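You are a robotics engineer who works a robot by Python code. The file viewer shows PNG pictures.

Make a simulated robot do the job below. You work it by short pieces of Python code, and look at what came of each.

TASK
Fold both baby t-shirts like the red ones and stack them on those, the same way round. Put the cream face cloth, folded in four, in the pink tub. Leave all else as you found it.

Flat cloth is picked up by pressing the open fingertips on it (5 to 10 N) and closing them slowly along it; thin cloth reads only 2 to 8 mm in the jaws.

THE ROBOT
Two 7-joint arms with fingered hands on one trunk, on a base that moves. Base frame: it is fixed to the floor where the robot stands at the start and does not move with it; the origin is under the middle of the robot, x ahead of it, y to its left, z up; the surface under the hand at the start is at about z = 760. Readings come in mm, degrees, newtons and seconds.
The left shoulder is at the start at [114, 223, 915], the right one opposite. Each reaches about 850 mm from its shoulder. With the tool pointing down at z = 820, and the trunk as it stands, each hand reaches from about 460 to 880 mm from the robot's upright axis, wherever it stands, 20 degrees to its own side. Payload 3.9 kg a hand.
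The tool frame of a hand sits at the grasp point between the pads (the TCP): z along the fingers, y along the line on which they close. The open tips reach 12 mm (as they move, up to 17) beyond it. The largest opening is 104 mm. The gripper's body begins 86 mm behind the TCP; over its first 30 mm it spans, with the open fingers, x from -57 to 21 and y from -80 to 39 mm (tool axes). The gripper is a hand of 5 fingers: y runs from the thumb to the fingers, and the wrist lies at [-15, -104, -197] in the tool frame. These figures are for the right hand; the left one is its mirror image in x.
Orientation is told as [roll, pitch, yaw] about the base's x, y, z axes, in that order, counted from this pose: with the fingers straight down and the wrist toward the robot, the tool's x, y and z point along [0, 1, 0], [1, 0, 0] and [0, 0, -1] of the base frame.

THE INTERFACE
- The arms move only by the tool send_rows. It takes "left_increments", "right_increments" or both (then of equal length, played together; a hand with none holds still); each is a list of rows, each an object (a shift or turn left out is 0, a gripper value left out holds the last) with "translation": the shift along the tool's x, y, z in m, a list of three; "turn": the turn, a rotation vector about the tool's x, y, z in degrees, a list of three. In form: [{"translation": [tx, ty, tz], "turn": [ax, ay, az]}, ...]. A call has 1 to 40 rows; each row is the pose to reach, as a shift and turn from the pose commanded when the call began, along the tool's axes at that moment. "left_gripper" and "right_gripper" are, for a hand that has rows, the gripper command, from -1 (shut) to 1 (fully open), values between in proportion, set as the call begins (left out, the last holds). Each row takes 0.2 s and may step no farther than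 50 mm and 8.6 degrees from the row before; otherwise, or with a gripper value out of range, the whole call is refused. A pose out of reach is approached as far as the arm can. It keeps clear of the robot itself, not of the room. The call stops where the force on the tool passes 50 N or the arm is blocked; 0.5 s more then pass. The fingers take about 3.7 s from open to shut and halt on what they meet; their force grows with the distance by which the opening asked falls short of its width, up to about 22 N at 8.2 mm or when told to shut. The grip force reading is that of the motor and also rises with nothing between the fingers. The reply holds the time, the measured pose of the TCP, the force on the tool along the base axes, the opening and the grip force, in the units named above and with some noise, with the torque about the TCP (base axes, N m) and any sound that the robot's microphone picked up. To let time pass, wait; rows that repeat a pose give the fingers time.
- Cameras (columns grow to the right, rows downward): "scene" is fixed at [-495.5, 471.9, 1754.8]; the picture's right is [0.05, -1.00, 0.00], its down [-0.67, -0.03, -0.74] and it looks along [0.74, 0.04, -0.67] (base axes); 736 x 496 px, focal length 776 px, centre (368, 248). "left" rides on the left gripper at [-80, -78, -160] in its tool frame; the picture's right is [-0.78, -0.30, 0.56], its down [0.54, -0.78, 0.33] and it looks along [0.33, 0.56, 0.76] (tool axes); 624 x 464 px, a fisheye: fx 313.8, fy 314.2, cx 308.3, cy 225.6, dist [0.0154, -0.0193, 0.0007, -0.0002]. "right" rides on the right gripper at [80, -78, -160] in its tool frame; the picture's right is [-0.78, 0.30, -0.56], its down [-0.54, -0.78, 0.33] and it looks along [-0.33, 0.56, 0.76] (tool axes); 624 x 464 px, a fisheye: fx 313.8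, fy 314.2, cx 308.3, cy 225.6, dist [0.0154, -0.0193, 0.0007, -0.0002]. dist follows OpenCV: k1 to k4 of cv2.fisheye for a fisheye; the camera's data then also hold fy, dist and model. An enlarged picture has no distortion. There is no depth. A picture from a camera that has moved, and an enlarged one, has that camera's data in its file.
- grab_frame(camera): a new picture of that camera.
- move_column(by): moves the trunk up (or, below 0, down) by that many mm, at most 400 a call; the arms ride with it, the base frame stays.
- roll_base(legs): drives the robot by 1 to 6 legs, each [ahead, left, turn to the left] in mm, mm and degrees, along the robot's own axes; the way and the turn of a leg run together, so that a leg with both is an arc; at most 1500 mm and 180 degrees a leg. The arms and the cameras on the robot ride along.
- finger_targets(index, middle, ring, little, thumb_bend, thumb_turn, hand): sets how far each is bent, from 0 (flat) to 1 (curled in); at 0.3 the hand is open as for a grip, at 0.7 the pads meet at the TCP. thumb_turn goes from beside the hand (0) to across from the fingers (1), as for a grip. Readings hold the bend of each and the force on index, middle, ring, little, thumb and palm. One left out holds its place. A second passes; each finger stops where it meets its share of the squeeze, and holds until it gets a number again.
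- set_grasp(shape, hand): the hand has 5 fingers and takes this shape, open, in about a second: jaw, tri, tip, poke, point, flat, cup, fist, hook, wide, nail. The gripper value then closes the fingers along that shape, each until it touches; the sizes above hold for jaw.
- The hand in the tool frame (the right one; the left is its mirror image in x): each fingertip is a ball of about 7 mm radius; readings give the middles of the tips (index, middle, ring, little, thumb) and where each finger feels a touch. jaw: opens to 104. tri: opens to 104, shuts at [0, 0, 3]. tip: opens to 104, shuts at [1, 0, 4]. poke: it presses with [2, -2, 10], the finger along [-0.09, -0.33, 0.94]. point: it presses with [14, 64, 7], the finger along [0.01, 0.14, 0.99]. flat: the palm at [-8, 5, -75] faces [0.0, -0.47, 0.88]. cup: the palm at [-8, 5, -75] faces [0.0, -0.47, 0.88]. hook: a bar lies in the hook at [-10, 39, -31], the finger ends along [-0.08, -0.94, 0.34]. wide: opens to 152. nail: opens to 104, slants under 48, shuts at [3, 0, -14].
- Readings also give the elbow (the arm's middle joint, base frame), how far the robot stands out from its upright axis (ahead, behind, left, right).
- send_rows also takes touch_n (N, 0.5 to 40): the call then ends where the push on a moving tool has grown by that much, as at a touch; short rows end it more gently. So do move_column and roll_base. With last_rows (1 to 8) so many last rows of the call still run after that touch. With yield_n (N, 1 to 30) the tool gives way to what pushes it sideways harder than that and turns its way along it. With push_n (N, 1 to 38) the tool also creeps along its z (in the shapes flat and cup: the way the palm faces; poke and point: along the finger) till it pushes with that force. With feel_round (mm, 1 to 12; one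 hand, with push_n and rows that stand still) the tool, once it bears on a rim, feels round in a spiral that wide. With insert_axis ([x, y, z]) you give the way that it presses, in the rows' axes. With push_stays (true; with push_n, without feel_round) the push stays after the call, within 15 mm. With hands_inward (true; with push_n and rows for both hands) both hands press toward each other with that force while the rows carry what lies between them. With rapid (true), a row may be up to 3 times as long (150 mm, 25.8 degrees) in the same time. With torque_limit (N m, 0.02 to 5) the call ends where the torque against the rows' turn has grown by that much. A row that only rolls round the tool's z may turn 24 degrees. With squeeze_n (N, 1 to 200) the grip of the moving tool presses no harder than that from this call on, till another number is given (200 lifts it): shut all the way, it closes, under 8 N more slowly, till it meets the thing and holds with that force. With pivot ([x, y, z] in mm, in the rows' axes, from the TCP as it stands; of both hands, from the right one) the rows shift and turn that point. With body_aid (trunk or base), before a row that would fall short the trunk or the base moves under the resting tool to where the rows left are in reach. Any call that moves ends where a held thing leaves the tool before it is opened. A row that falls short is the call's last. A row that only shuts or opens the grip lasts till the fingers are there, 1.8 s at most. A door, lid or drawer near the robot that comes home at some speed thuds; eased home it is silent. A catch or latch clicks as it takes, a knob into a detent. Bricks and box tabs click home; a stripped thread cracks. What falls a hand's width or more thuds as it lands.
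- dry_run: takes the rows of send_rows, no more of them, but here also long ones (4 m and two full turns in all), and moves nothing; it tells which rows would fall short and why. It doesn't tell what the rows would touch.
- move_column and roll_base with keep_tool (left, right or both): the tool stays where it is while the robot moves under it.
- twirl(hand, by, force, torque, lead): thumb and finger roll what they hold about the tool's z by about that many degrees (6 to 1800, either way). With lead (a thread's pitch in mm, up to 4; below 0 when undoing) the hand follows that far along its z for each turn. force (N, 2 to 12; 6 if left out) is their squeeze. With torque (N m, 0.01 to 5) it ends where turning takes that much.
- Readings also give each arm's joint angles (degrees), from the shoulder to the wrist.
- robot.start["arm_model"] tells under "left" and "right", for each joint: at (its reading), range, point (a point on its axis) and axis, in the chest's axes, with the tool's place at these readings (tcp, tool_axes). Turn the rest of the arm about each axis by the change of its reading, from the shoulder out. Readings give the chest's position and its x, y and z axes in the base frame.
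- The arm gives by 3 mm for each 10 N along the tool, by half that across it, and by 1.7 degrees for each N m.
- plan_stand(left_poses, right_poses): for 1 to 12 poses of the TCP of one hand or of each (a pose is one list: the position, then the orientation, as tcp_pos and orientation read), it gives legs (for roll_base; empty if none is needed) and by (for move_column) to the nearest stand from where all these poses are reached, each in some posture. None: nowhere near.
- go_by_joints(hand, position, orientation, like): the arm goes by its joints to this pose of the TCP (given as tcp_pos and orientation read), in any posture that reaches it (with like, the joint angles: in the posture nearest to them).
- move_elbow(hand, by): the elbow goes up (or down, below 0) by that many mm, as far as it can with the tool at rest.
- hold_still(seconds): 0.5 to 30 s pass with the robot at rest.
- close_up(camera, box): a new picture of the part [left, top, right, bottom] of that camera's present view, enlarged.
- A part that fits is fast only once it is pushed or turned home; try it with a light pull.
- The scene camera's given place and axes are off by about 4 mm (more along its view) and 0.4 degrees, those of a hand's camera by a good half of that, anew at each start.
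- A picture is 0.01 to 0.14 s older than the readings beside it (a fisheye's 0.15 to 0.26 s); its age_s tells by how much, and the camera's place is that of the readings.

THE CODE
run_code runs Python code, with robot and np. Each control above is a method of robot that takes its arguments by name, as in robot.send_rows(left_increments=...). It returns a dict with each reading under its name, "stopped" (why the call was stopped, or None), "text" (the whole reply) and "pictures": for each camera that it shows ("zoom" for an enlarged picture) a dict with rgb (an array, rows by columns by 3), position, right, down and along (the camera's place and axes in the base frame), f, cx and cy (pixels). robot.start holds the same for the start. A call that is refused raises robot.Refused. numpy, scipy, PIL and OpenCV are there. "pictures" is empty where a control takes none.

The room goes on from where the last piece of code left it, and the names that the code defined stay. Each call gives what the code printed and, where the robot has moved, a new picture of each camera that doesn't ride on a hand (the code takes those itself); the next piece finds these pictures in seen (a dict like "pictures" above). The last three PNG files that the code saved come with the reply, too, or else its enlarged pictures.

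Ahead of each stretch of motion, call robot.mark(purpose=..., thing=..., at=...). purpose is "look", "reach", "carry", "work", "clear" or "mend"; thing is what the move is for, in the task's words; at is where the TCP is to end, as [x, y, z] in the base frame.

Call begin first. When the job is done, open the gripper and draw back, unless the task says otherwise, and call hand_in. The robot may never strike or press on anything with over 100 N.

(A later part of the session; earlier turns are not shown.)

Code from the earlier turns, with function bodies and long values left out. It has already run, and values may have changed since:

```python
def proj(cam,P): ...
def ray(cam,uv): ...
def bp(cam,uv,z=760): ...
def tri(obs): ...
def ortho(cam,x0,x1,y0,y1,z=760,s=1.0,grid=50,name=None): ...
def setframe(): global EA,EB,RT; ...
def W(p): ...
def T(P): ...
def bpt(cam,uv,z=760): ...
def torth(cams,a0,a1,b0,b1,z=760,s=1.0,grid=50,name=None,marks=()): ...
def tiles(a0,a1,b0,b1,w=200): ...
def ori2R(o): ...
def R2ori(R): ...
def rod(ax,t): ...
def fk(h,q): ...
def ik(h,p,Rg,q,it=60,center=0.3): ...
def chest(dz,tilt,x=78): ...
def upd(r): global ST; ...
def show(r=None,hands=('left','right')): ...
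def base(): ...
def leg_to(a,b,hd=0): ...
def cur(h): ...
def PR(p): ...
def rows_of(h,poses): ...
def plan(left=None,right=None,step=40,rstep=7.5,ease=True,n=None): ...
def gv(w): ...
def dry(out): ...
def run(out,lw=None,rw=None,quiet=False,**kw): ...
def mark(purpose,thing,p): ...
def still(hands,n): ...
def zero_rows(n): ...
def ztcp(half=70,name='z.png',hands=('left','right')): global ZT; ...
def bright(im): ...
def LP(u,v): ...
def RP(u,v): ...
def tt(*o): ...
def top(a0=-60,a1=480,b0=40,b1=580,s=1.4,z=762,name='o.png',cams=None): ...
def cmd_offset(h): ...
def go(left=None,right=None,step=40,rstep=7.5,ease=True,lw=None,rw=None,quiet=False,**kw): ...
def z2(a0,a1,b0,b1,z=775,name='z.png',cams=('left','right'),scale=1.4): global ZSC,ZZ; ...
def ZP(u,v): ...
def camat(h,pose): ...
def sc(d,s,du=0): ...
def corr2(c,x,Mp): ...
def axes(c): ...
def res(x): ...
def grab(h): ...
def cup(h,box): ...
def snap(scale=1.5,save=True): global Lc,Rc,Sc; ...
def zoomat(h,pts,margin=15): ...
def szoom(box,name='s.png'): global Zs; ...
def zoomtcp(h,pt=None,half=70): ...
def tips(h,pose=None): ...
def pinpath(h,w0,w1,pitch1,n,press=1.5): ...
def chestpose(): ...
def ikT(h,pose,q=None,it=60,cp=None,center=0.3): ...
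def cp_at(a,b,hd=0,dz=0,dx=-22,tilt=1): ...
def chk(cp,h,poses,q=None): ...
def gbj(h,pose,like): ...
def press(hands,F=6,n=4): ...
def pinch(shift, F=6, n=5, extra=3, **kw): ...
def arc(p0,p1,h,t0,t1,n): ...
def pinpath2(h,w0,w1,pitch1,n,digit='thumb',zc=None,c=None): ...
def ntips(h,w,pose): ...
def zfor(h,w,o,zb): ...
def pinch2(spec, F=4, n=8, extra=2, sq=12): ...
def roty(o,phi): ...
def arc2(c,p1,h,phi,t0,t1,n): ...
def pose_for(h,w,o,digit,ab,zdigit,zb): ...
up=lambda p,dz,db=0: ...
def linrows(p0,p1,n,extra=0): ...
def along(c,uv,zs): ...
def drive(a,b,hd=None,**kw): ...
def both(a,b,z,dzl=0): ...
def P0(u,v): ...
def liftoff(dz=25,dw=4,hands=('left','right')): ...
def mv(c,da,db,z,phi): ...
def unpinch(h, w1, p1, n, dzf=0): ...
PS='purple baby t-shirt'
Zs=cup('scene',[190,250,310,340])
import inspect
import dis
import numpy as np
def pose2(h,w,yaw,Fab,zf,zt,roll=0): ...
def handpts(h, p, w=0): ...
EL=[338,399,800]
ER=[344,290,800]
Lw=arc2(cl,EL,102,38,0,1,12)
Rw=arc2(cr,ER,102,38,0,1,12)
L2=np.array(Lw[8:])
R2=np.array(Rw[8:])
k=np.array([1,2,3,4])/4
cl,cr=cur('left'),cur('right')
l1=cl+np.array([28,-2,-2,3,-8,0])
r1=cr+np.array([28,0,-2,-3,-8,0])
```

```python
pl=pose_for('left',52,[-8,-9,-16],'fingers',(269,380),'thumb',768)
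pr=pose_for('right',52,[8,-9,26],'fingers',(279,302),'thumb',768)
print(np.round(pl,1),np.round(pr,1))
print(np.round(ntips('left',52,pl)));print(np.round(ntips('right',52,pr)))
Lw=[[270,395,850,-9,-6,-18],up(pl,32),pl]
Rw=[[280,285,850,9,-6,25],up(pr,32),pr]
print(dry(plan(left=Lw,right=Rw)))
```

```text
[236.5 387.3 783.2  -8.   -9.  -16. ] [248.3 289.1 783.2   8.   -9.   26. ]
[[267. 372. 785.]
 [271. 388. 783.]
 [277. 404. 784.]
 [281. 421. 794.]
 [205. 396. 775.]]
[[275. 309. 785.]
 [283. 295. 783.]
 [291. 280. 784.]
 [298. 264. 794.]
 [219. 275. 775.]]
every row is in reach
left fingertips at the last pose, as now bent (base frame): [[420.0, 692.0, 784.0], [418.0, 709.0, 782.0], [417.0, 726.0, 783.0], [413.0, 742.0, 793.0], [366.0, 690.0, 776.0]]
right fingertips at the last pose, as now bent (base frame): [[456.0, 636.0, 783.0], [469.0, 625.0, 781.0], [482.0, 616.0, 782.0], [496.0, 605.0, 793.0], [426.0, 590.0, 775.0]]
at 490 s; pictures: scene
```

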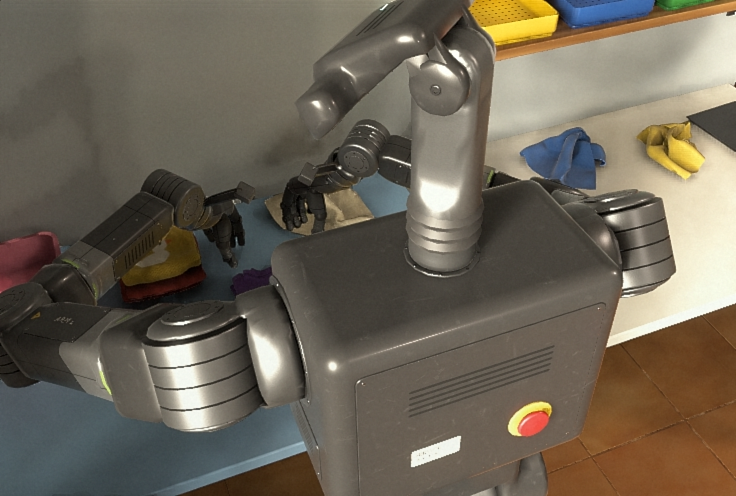

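```python
mark('reach',PS,pr)
r=go(left=Lw,right=Rw,lw=52,rw=52)
ztcp(80)
```

```text
t 492.1 stopped None
left tab [237.8 386.9 782.8] ori [ -7.9  -8.7 -16. ] F [-0.7, -0.1, 0.8] w 50.0 gf 0.1 ff [0.0, 0.1, 0.0, 0.0, 0.0, 0.1] q [39, 42, -74, 109, 11, -51, 66]
right tab [248.7 288.5 782.1] ori [ 7.6 -8.9 26.2] F [-0.2, 0.1, 0.5] w 52.6 gf 0.1 ff [0.0, 0.1, 0.1, 0.0, 0.1, 0.1] q [33, 28, -62, 101, 18, -51, 43]
at 492 s; pictures: scene, z.png
```

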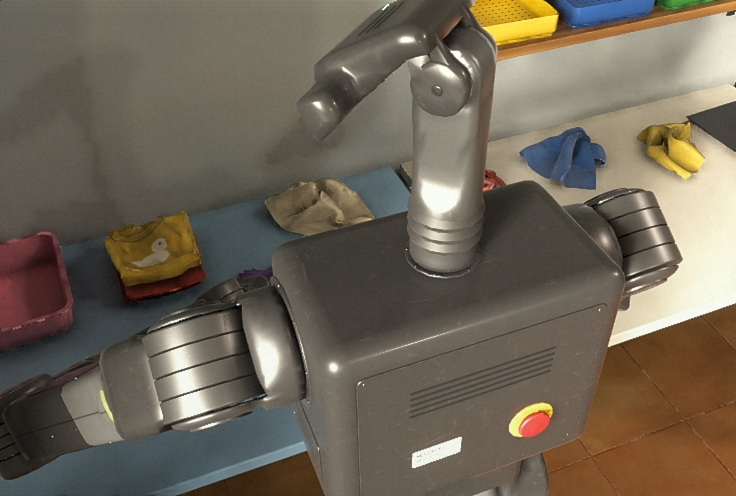

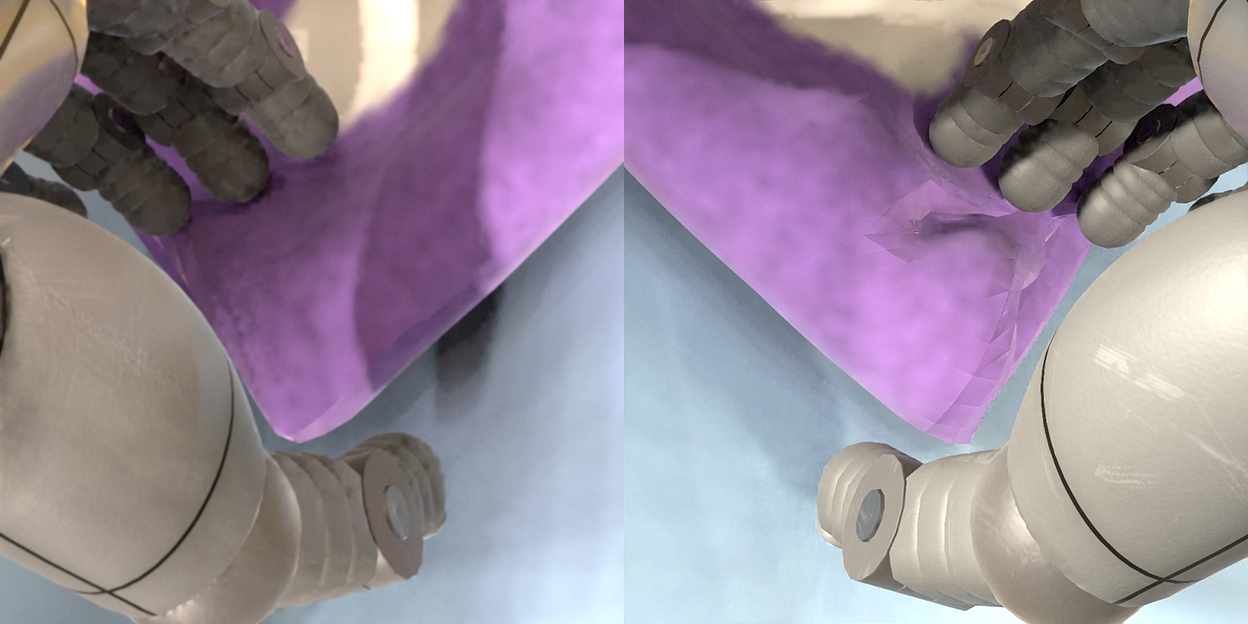

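```python
mark('carry',PS,cur('left'))
r=press(['left','right'],F=6,n=5)
show(r)
r=pinch2({'right':('fingers',-26),'left':('fingers',-26)},F=5,n=9,extra=2,sq=16)
ztcp(80)
```

```text
t 493.5 stopped None
left tab [238.  385.6 777.7] ori [ -7.8  -8.9 -16. ] F [-0.6, 0.2, 1.9] w 51.5 gf 0.1 ff [0.0, 0.0, 0.1, 0.0, 0.0, 0.0] q [39, 41, -74, 108, 10, -50, 66]
right tab [249.5 290.  777.8] ori [ 7.6 -9.2 26.2] F [-0.3, -1.4, 5.3] w 52.2 gf 0.0 ff [0.0, 0.1, 0.0, 0.1, 2.5, 0.0] q [33, 28, -62, 100, 18, -50, 42]
t 496.2 stopped None
right tab [274.3 303.4 782.7] ori [  7.8 -26.   26.5] F [-1.2, -0.2, 4.2] w 1.4 gf 16.5 ff [0.0, 0.0, 0.0, 0.0, 0.0, 0.1] q [24, 25, -56, 97, -1, -32, 46]
left tab [265.  377.3 781. ] ori [ -7.8 -26.2 -16.2] F [-1.0, 0.2, 3.1] w 0.0 gf 15.8 ff [0.1, 0.1, 0.1, 0.0, 0.1, 0.0] q [27, 38, -66, 104, -18, -38, 77]
at 497 s; pictures: scene, z.png
```

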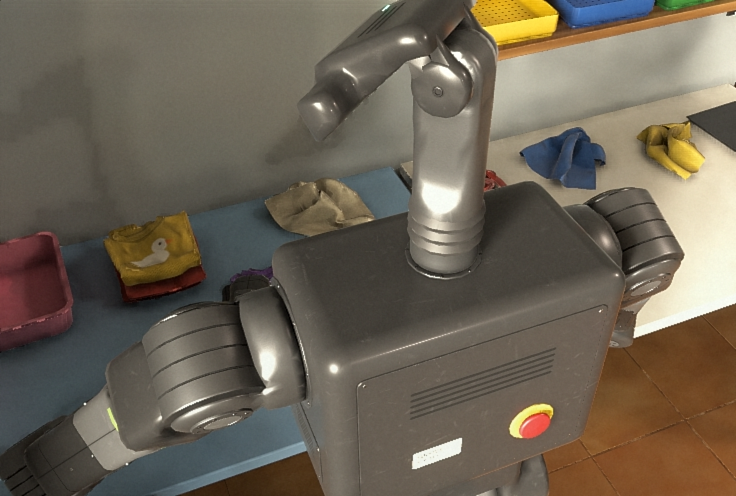

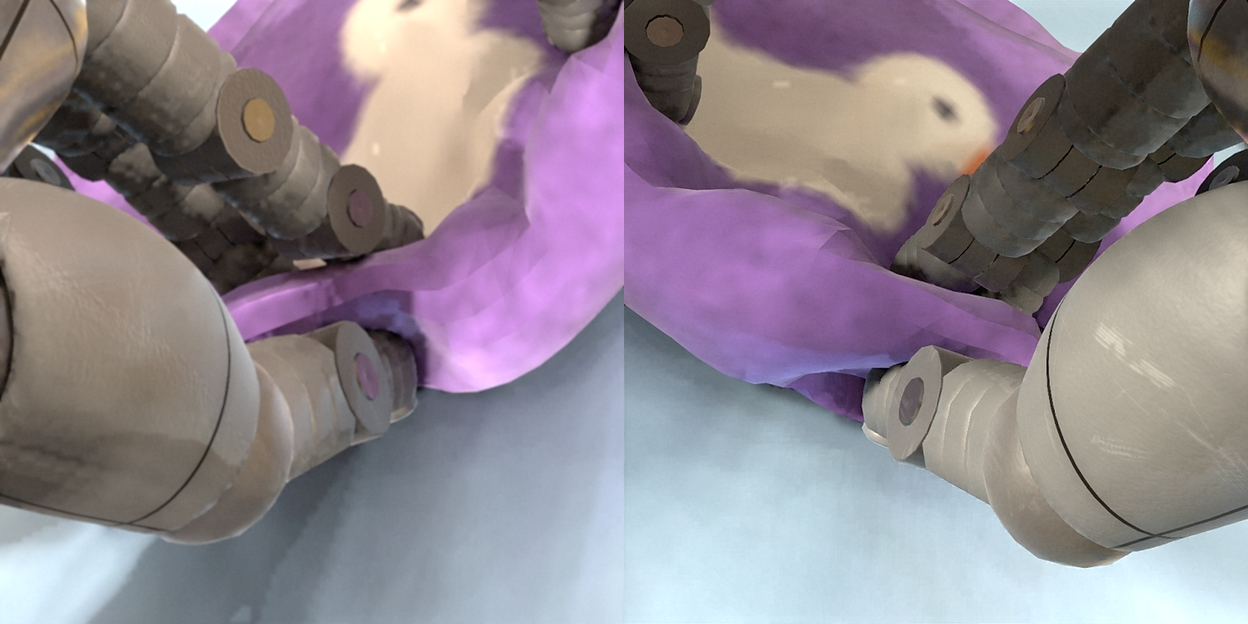

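```python
cl,cr=cur('left'),cur('right')
CL0,CR0=cl.copy(),cr.copy()
Lw=[mv(cl,6,1,810,-4),mv(cl,30,2,850,-9),mv(cl,65,3,890,-12),mv(cl,95,4,930,-14)]
Rw=[mv(cr,4,-1,811,-4),mv(cr,25,-1,851,-9),mv(cr,58,-1,891,-12),mv(cr,87,-1,931,-14)]
print(np.round(Lw[-1]),np.round(Rw[-1]))
mark('carry',PS,[413,527,847,0,0,0])
r=go(left=Lw,right=Rw,step=25)
snap(); szoom([170,170,370,305])
```

```text
[360. 381. 930.  -3. -40. -19.] [361. 302. 931.  -0. -38.  31.]
t 499.9 stopped None
left tab [361.  382.7 927.4] ori [ -3.  -39.3 -18.5] F [-1.3, 0.8, 0.6] w 0.0 gf 16.2 ff [0.1, 0.0, 0.0, 0.1, 0.1, 0.1] q [41, 39, -62, 107, -11, -40, 70]
right tab [361.9 301.9 927.5] ori [  0.2 -37.9  30.1] F [0.1, 0.0, -0.4] w 0.0 gf 16.2 ff [0.0, 0.0, 0.1, 0.0, 0.0, 0.0] q [38, 25, -54, 100, 3, -36, 43]
at 502 s; pictures: scene, hands.png, s.png
```

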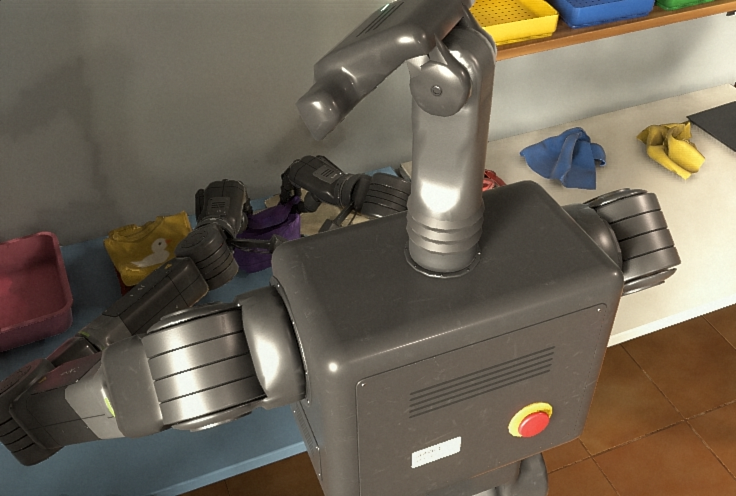

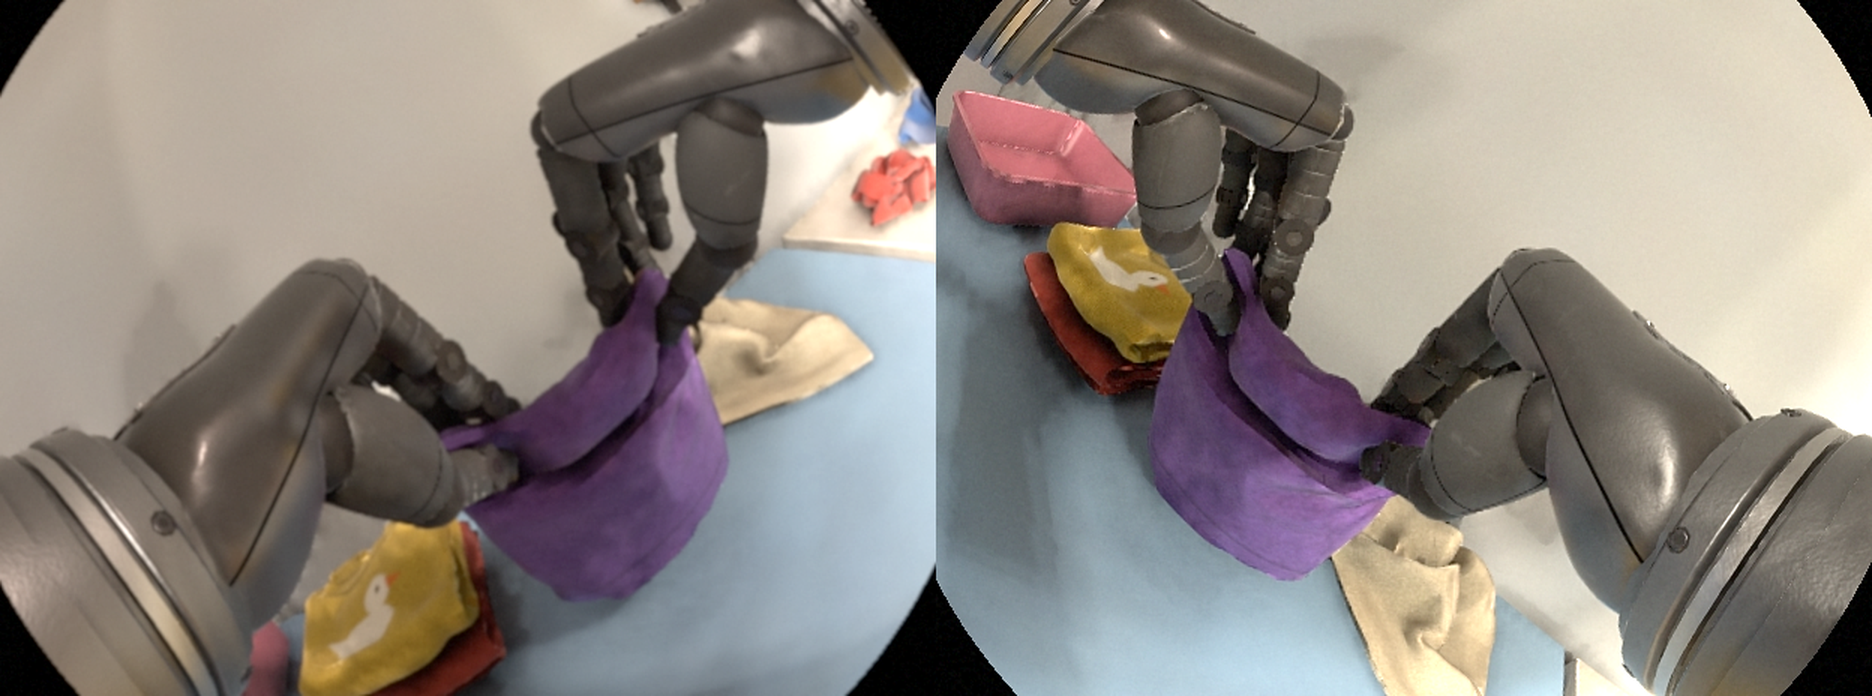

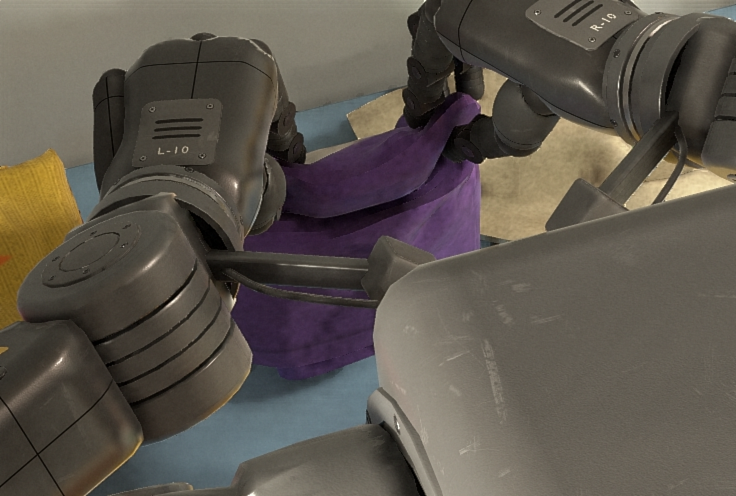

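```python
z2(300,420,260,420,810,name='z.png')
```

```text
at 502 s; pictures: z.png
```

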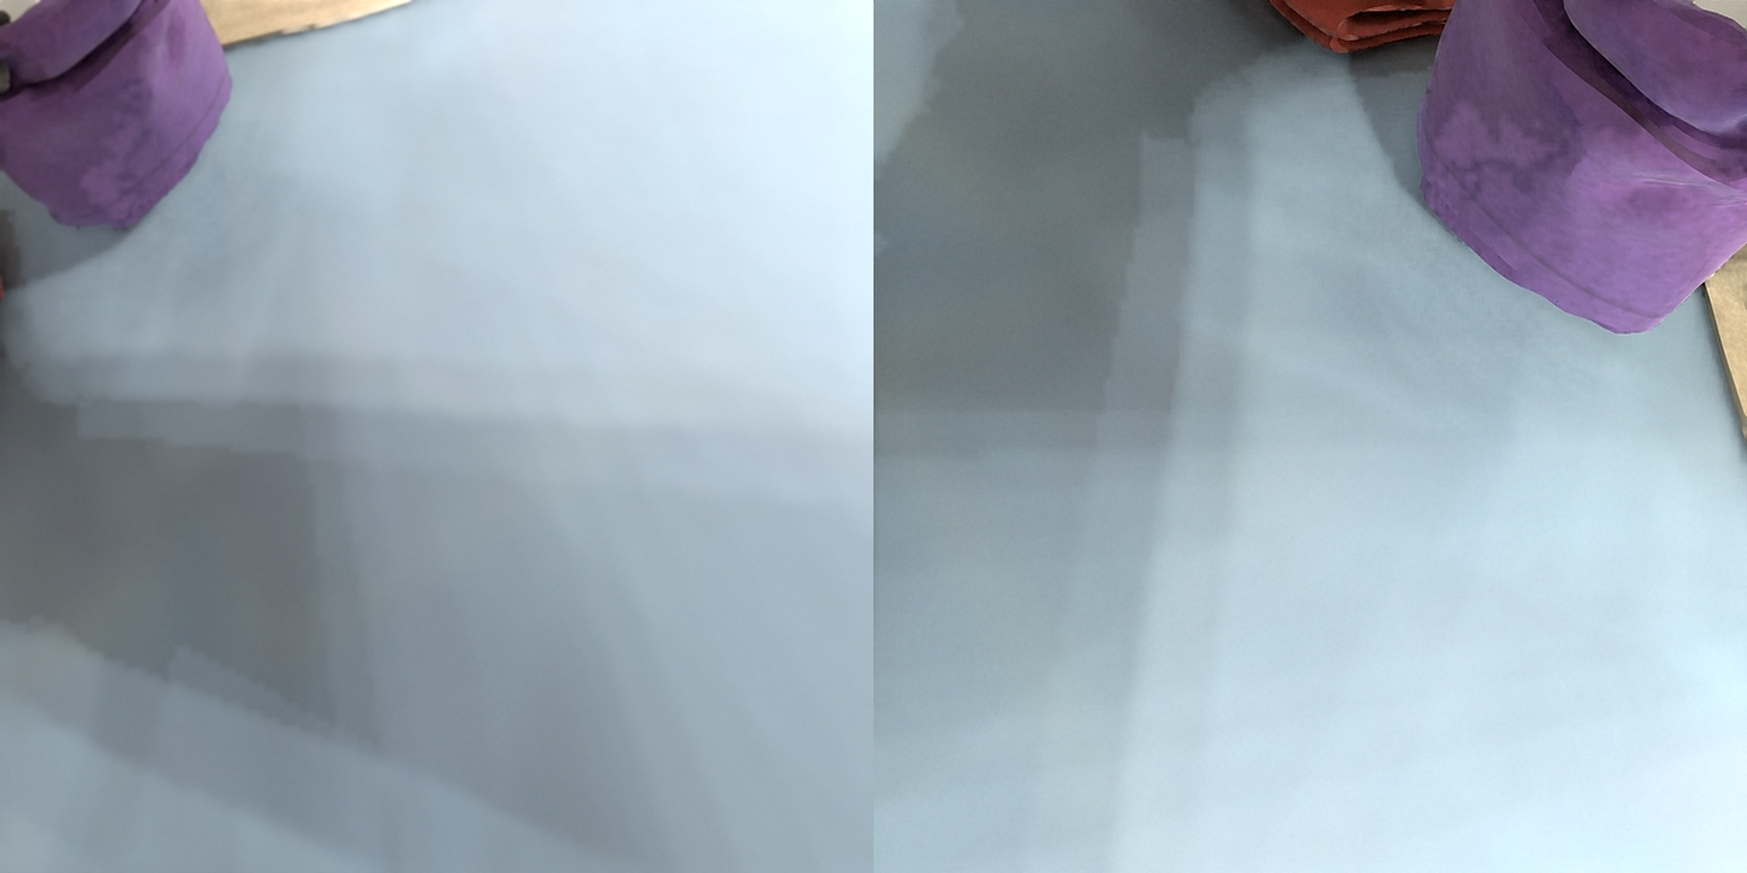

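```python
for nm,a,b in [('L',(128,228),(1465,243)),('L2',(78,226),(1424,195)),('R',(228,92),(1650,328)),('R2',(195,160),(1560,305)),('R3',(215,125),(1615,332))]:
    print(nm,end=' '); tt(ZP(*a),ZP(*b))
```

```text
L [468. 386. 658.] [1.4 1.4]
L2 [445. 412. 703.] [9. 9.]
R [405. 278. 778.] [4.3 4.3]
R2 [426. 315. 726.] [4. 4.]
R3 [434. 288. 732.] [4.4 4.4]
at 502 s; pictures: none, as the robot has not moved
```

```python
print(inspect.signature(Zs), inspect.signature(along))
for nm,a,b in [('low',(128,228),(292,379)),('low2',(78,226),(236,365))]:
    print(nm,end=' '); tt(ZP(*a),Zs(*b))
tt(ZP(1465,243),Zs(292,379))
for z in (770,785,800,815):
    print(z,[np.round(bpt(*o,z=z)) for o in (Zs(292,379),ZP(128,228),ZP(228,92),ZP(1425,195),ZP(1650,328))])
```

```text
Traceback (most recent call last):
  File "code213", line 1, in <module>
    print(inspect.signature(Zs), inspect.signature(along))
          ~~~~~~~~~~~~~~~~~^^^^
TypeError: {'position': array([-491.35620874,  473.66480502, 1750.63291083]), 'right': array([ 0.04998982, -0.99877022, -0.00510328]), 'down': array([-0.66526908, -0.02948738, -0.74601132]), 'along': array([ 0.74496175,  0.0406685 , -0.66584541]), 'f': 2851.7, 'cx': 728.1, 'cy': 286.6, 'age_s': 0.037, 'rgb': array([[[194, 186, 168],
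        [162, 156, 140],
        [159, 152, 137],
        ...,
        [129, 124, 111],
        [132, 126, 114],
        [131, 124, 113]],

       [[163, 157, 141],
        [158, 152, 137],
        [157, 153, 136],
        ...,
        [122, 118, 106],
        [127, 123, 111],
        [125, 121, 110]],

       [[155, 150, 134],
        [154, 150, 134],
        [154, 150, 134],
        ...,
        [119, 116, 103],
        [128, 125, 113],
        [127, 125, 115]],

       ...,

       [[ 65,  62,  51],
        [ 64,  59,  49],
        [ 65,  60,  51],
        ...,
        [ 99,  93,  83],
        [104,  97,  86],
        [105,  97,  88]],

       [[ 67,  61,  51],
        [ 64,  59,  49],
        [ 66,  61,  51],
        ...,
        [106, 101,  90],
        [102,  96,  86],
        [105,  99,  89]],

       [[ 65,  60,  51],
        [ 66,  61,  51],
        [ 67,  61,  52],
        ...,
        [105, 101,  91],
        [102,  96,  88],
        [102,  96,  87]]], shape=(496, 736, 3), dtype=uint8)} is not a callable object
at 502 s; pictures: none, as the robot has not moved
```

```python
SZ=lambda u,v:(Zs,(u,v))
print(type(ZP(1,1)),len(ZP(1,1)))
for nm,a,b in [('low',(128,228),(292,379)),('low2',(78,226),(236,365))]:
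    print(nm,end=' '); tt(ZP(*a),SZ(*b))
tt(ZP(1465,243),SZ(292,379))
for z in (770,785,800,815):
    print(z,[np.round(bpt(*o,z=z)) for o in (SZ(292,379),ZP(128,228),ZP(228,92),ZP(1425,195),ZP(1650,328))])
```

```text
<class 'tuple'> 2
low [372. 380. 778.] [1.5 1.5]
low2 [391. 403. 778.] [1.4 1.4]
[422. 370. 725.] [5.2 5.2]
770 [array([381., 379., 770.]), array([376., 379., 770.]), array([407., 277., 770.]), array([379., 381., 770.]), array([419., 277., 770.])]
785 [array([366., 382., 785.]), array([364., 378., 785.]), array([393., 282., 785.]), array([367., 375., 785.]), array([404., 278., 785.])]
800 [array([350., 384., 800.]), array([352., 377., 800.]), array([379., 288., 800.]), array([355., 369., 800.]), array([389., 279., 800.])]
815 [array([334., 387., 815.]), array([340., 376., 815.]), array([365., 294., 815.]), array([342., 363., 815.]), array([375., 279., 815.])]
at 502 s; pictures: none, as the robot has not moved
```

```python
oL=[-3,-38,-25]; oR=[1,-38,24]
Lw=[[375,400,975,-3,-39,-21],[395,445,1000,-3,-38,-25],[410,505,1002,-3,-38,-28]]
Rw=[[376,320,975,0.5,-38,28],[398,365,1000,1,-38,24],[414,425,1002,1,-38,21]]
mark('carry',PS,[413,531,848,0,0,0])
r=go(left=Lw,right=Rw,step=30)
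r=drive(-92,328,3)
print(base()); print(np.round(cur('left')),np.round(cur('right')))
snap()
```

```text
t 504.5 stopped None
left tab [ 410.3  504.4 1002.9] ori [ -2.9 -38.  -28. ] F [-1.4, 0.6, 0.5] w 0.0 gf 16.3 ff [0.1, 0.1, 0.0, 0.0, 0.0, 0.0] q [69, 58, -80, 97, 30, -11, 51]
right tab [ 414.   425.8 1001.9] ori [  0.6 -38.3  21.3] F [0.0, -0.1, -0.1] w 0.0 gf 15.6 ff [0.0, 0.0, 0.0, 0.0, 0.1, 0.0] q [50, 0, -54, 83, -8, -51, 47]
t 506.6 stopped None
left tab [ 504.7  559.4 1003.5] ori [ -2.8 -38.  -25. ] F [-1.0, 0.7, 0.5] w 0.0 gf 15.9 ff [0.0, 0.1, 0.0, 0.1, 0.0, 0.0] q [69, 58, -80, 97, 30, -11, 51]
right tab [ 512.3  481.2 1002.7] ori [  0.6 -38.3  24.4] F [-0.1, 0.3, -0.1] w 0.0 gf 15.6 ff [0.0, 0.0, 0.0, 0.0, 0.1, 0.0] q [50, 0, -54, 83, -8, -51, 47]
base [-93.9 322.7   2.8]
[-93.89896769 322.67563259   2.8       ]
[ 505.  559. 1004.   -3.  -38.  -25.] [ 5.120e+02  4.810e+02  1.003e+03  1.000e+00 -3.800e+01  2.400e+01]
at 507 s; pictures: scene, hands.png
```

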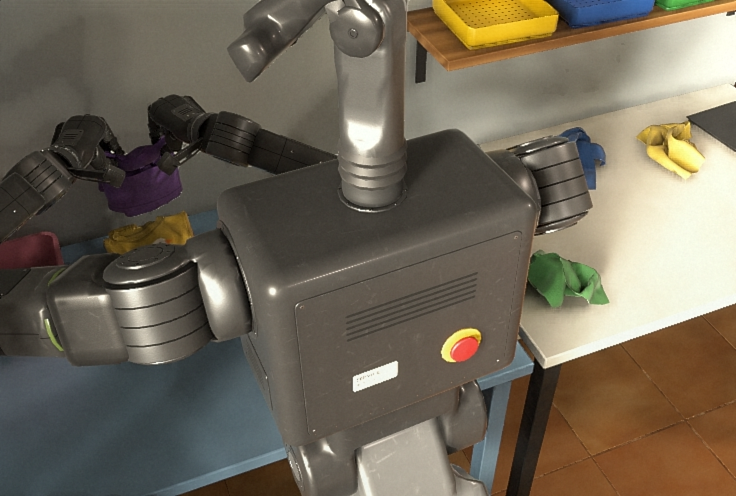

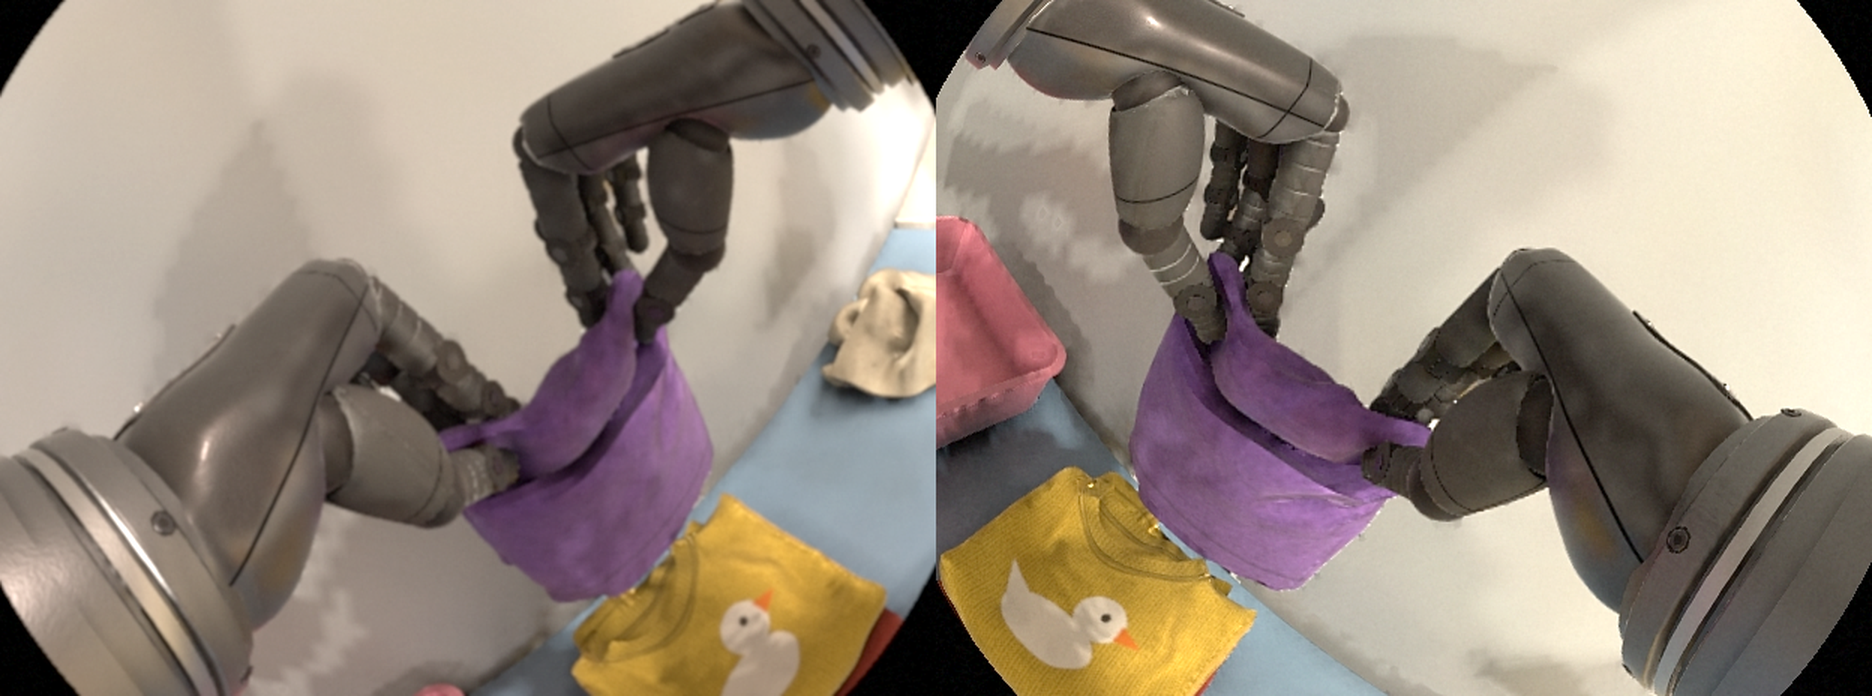

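```python
print('eye',end=' '); tt(LP(745,621),RP(1107,618))
print('beak',end=' '); tt(LP(772,591),RP(1138,651))
print('R shoulder',end=' '); tt(LP(724,494),RP(1255,612))
print('L shoulder',end=' '); tt(LP(574,630),RP(1075,467))
top(340,600,400,660,3,820)
szoom([70,120,220,270])
```

```text
eye [454. 518. 828.] [2. 2.]
beak [456. 495. 824.] [1.4 1.4]
R shoulder [534. 460. 828.] [1.2 1.2]
L shoulder [489. 587. 874.] [7.9 7.9]
at 509 s; pictures: o.png, s.png
```

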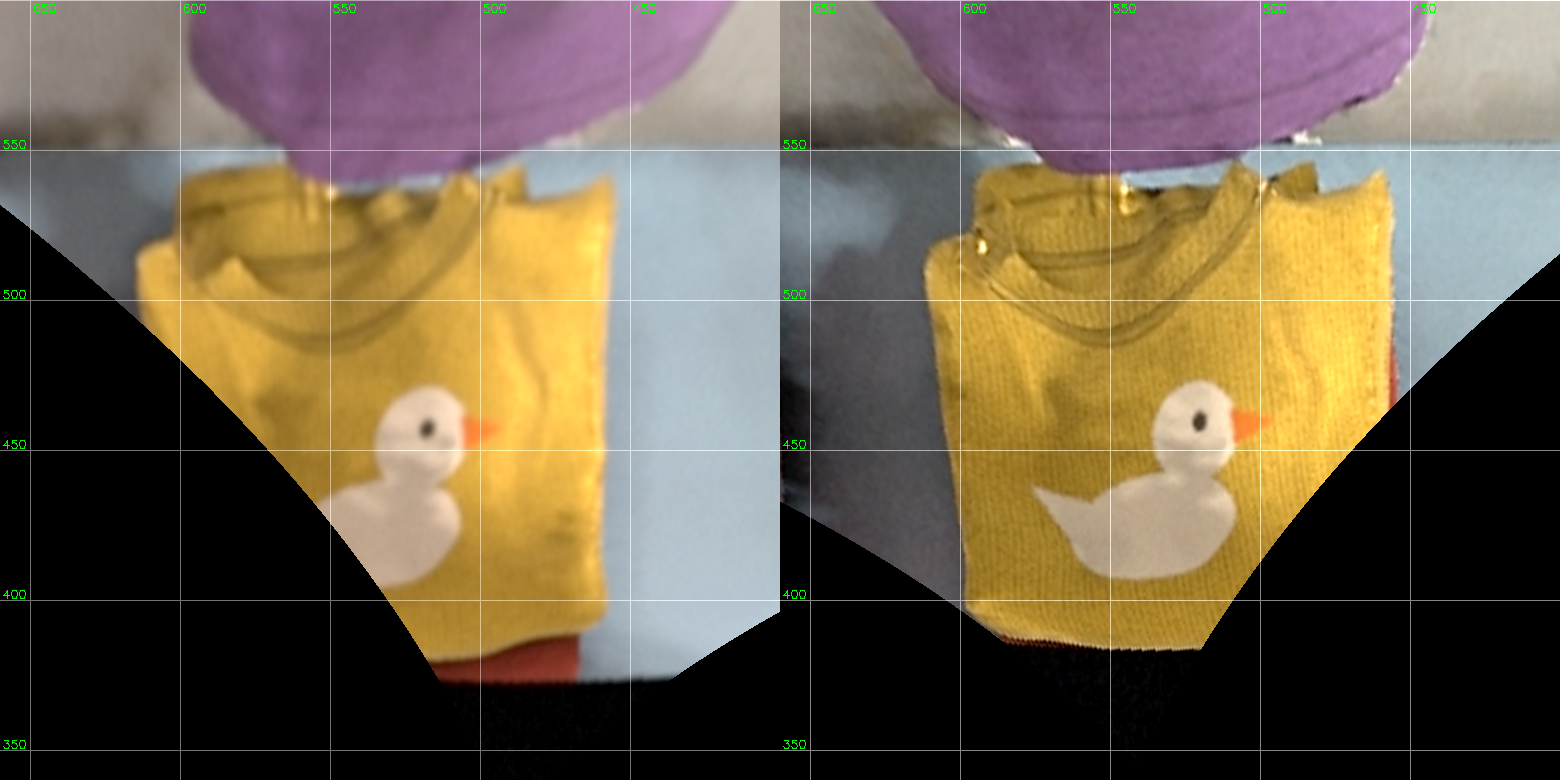

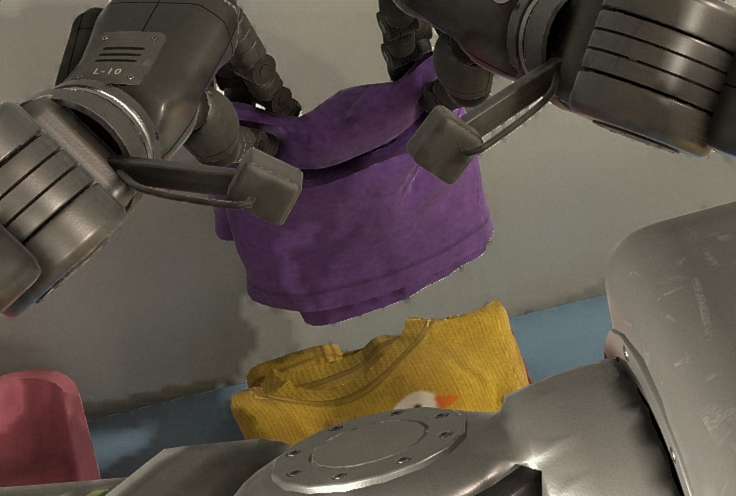

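```python
tr=[(531,1001),(526,980),(495,931),(456,885),(428,862),(414,850)]
Lw=[[a,571,z]+oL for a,z in tr]; Rw=[[a+2,491,z]+oR for a,z in tr]
mark('carry',PS,Lw[-1])
r=go(left=Lw,right=Rw,step=22)
snap(); top(340,600,400,660,3,848)
```

```text
t 512.5 stopped None
left tab [415.4 571.5 849.4] ori [ -2.8 -38.  -24.9] F [-1.3, 0.6, 1.1] w 0.0 gf 16.1 ff [0.0, 0.0, 0.0, 0.1, 0.1, 0.0] q [20, 54, -44, 98, 12, -3, 44]
right tab [417.1 490.6 849.8] ori [  1.  -38.   24.2] F [0.2, 0.0, 0.7] w 0.0 gf 15.7 ff [0.0, 0.0, 0.0, 0.0, 0.0, 0.0] q [30, 2, -62, 84, -34, -45, 65]
at 513 s; pictures: scene, hands.png, o.png
```

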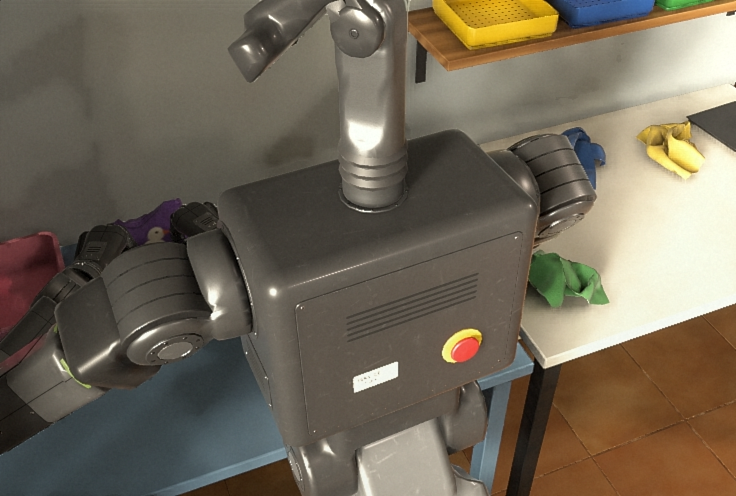

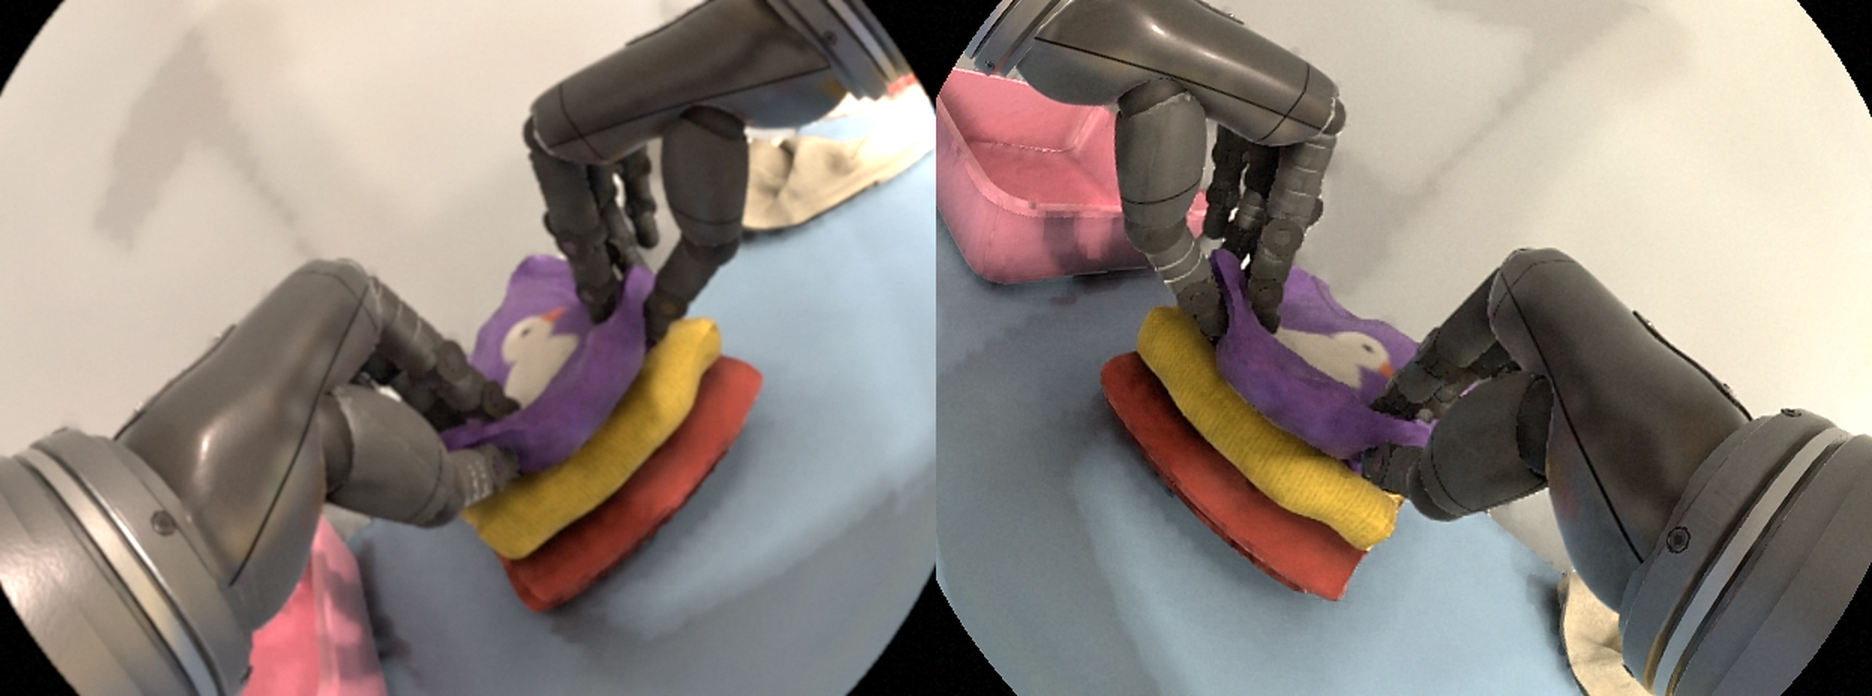

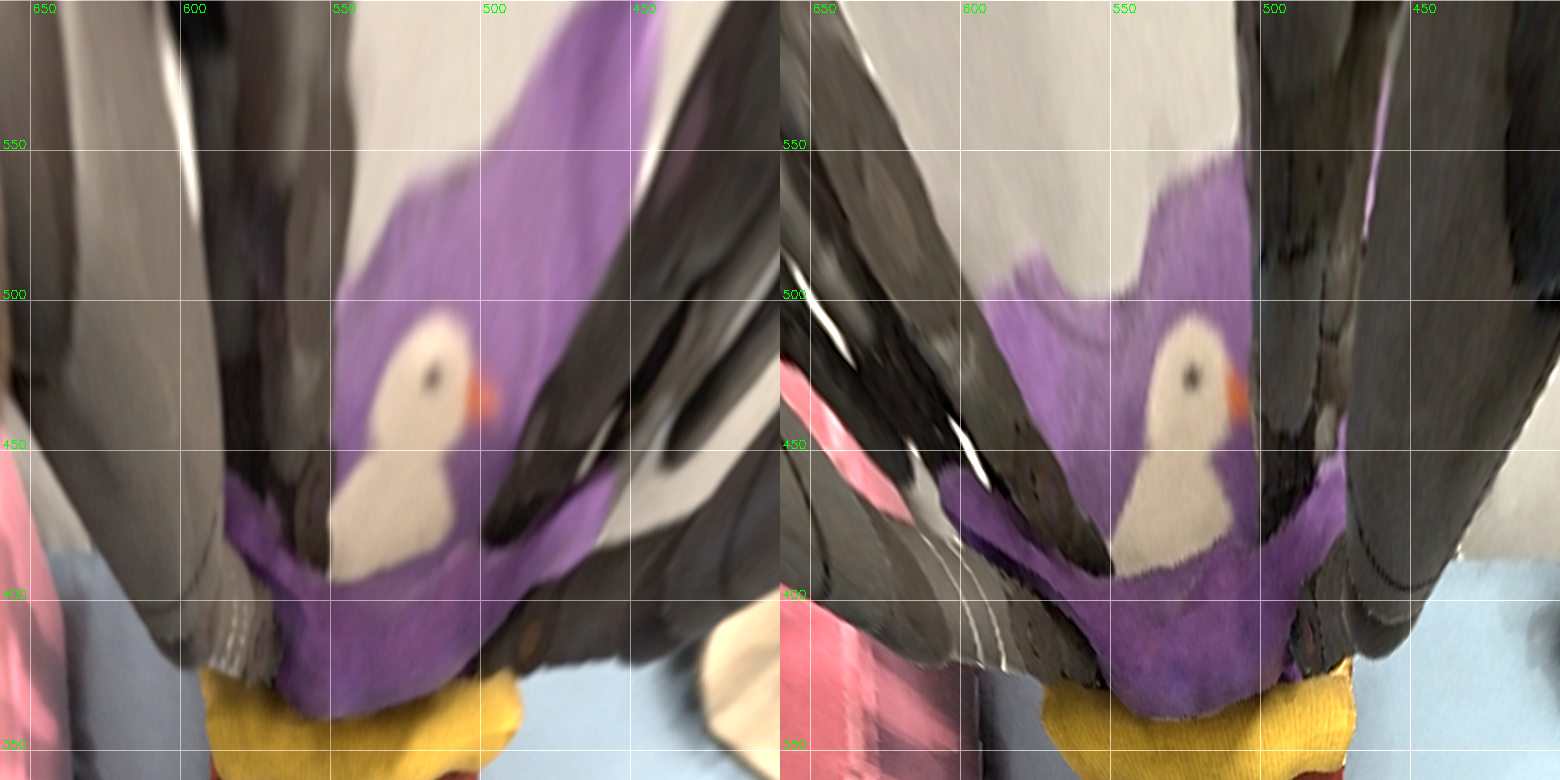

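```python
print('eye',end=' '); tt(LP(522,330),RP(1368,348))
szoom([80,170,220,265])
```

```text
eye [458. 520. 854.] [0.8 0.8]
at 513 s; pictures: s.png
```

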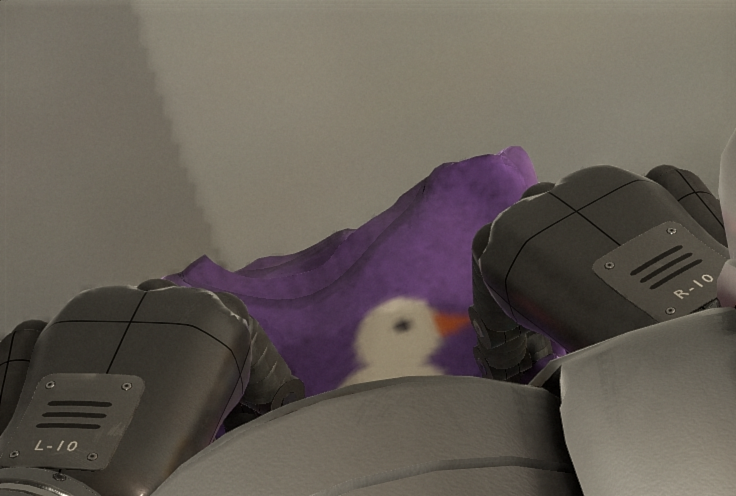

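```python
PL=unpinch('left',50,-15,7,9); PR=unpinch('right',50,-15,7,9)
print(np.round(PL[-1]),np.round(PR[-1]))
mark('clear',PS,up(PL[-1],80))
r=run({'left':PL,'right':PR},lw=50,rw=50,quiet=True)
cl,cr=cur('left'),cur('right')
r=go(left=[up(cl,35),[400,585,950,-6,-6,-22]],right=[up(cr,35),[400,455,950,6,-6,22]],lw=52,rw=52)
snap(); top(340,600,400,660,3,850)
```

```text
[391. 583. 852.  -3. -15. -25.] [392. 479. 853.   1. -15.  24.]
Traceback (most recent call last):
  File "code219", line 4, in <module>
    r=run({'left':PL,'right':PR},lw=50,rw=50,quiet=True)
  File "code11", line 48, in run
    k={h+'_increments':rows_of(h,o[i:j]) for h,o in out.items()}
                       ~~~~~~~^^^^^^^^^^
  File "code11", line 10, in rows_of
    P,R=PR(p)
        ~~^^^
TypeError: 'numpy.ndarray' object is not callable
at 513 s; pictures: none, as the robot has not moved
```

```python
UL,UR=PL,PR
import gc,types
c=[o for o in gc.get_objects() if isinstance(o,types.FunctionType) and o.__name__ in('PR','PL')]
print(c)
for n,f in list(globals().items()):
    if isinstance(f,types.FunctionType) and f.__globals__ is globals():
        nm=set(f.__code__.co_names)
        for k in f.__code__.co_consts:
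            if isinstance(k,types.CodeType): nm|=set(k.co_names)
        if nm&{'PR','PL','P','S','UL','UR','SZ','EL','ER','L2','R2','tr','oL','oR','ZL','Wp'}: print(n,nm&{'PR','PL','P','S','UL','UR','SZ','EL','ER','L2','R2','tr','oL','oR','ZL','Wp'})
dis.dis(rows_of)
dis.dis(cur)
```

```text
[]
rows_of {'PR'}
camat {'PR'}
tips {'PR'}
ikT {'PR'}
gbj {'PR'}
both {'oR', 'oL'}
  7           RESUME                   0

  8           LOAD_GLOBAL              0 (np)
              LOAD_ATTR                3 (array + NULL|self)
              LOAD_GLOBAL              4 (ST)
              LOAD_FAST                0 (h)
              LOAD_CONST               1 ('_tcp_pos')
              BINARY_OP                0 (+)
              BINARY_SUBSCR
              CALL                     1
              STORE_FAST               2 (p0)
              LOAD_GLOBAL              7 (ori2R + NULL)
              LOAD_GLOBAL              4 (ST)
              LOAD_FAST                0 (h)
              LOAD_CONST               2 ('_orientation')
              BINARY_OP                0 (+)
              BINARY_SUBSCR
              CALL                     1
              STORE_FAST               3 (Rr)
              BUILD_LIST               0
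              STORE_FAST               4 (out)

  9           LOAD_FAST                1 (poses)
              GET_ITER
      L1:     FOR_ITER               127 (to L2)
              STORE_FAST               5 (p)

 10           LOAD_GLOBAL              9 (PR + NULL)
              LOAD_FAST                5 (p)
              CALL                     1
              UNPACK_SEQUENCE          2
              STORE_FAST_STORE_FAST  103 (P, R)

 11           LOAD_FAST                4 (out)
              LOAD_ATTR               11 (append + NULL|self)
              LOAD_FAST                3 (Rr)
              LOAD_ATTR               12 (T)
              LOAD_FAST_LOAD_FAST     98 (P, p0)
              BINARY_OP               10 (-)
              BINARY_OP                4 (@)
              LOAD_CONST               3 (1000)
              BINARY_OP               11 (/)
              LOAD_ATTR               15 (tolist + NULL|self)
              CALL                     0
              LOAD_GLOBAL             16 (Rot)
              LOAD_ATTR               19 (from_matrix + NULL|self)
              LOAD_FAST                3 (Rr)
              LOAD_ATTR               12 (T)
              LOAD_FAST                7 (R)
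              BINARY_OP                4 (@)
              CALL                     1
              LOAD_ATTR               21 (as_rotvec + NULL|self)
              LOAD_CONST               4 (True)
              LOAD_CONST               5 (('degrees',))
              CALL_KW                  1
              LOAD_ATTR               15 (tolist + NULL|self)
              CALL                     0
              LOAD_CONST               6 (('translation', 'turn'))
              BUILD_CONST_KEY_MAP      2
              CALL                     1
              POP_TOP
              JUMP_BACKWARD          129 (to L1)

  9   L2:     END_FOR
              POP_TOP

 12           LOAD_FAST                4 (out)
              RETURN_VALUE
  4           RESUME                   0

  5           LOAD_GLOBAL              0 (np)
              LOAD_ATTR                2 (r_)
              LOAD_GLOBAL              5 (T + NULL)
              LOAD_GLOBAL              6 (ST)
              LOAD_FAST                0 (h)
              LOAD_CONST               1 ('_tcp_pos')
              BINARY_OP                0 (+)
              BINARY_SUBSCR
              CALL                     1
              LOAD_GLOBAL              9 (R2ori + NULL)
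              LOAD_GLOBAL             10 (RT)
              LOAD_ATTR                4 (T)
              LOAD_GLOBAL             13 (ori2R + NULL)
              LOAD_GLOBAL              6 (ST)
              LOAD_FAST                0 (h)
              LOAD_CONST               2 ('_orientation')
              BINARY_OP                0 (+)
              BINARY_SUBSCR
              CALL                     1
              BINARY_OP                4 (@)
              CALL                     1
              BUILD_TUPLE              2
              BINARY_SUBSCR
              RETURN_VALUE
at 513 s; pictures: none, as the robot has not moved
```

```python
def PR(p):
    p=np.array(p,float)
    return np.array(W(p[:3])), RT@ori2R(p[3:])
print(rows_of('left',[cur('left')]),rows_of('right',[cur('right')]))
print(rows_of('left',[up(cur('left'),10)]))
print(dry({'left':UL,'right':UR}))
```

```text
[{'translation': [-2.0068126725519327e-18, -4.479261131963805e-17, -3.4939504029828244e-17], 'turn': [-3.0032482158533984e-15, 1.7429812166699434e-15, -7.187867323967867e-16]}] [{'translation': [0.0, 0.0, 0.0], 'turn': [2.1155659657435016e-14, 2.1866313435061676e-15, -2.0116666902407864e-15]}]
[{'translation': [-0.00038494143910156297, 0.006156614753256539, -0.007870699769934462], 'turn': [-3.0032482158533984e-15, 1.7429812166699434e-15, -7.187867323967867e-16]}]
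every row is in reach
left fingertips at the last pose, as now bent (base frame): [[453.0, 924.0, 850.0], [456.0, 948.0, 848.0], [451.0, 964.0, 850.0], [450.0, 980.0, 863.0], [437.0, 934.0, 845.0]]
right fingertips at the last pose, as now bent (base frame): [[496.0, 848.0, 850.0], [507.0, 839.0, 848.0], [516.0, 825.0, 852.0], [526.0, 814.0, 864.0], [488.0, 830.0, 845.0]]
at 513 s; pictures: scene
```

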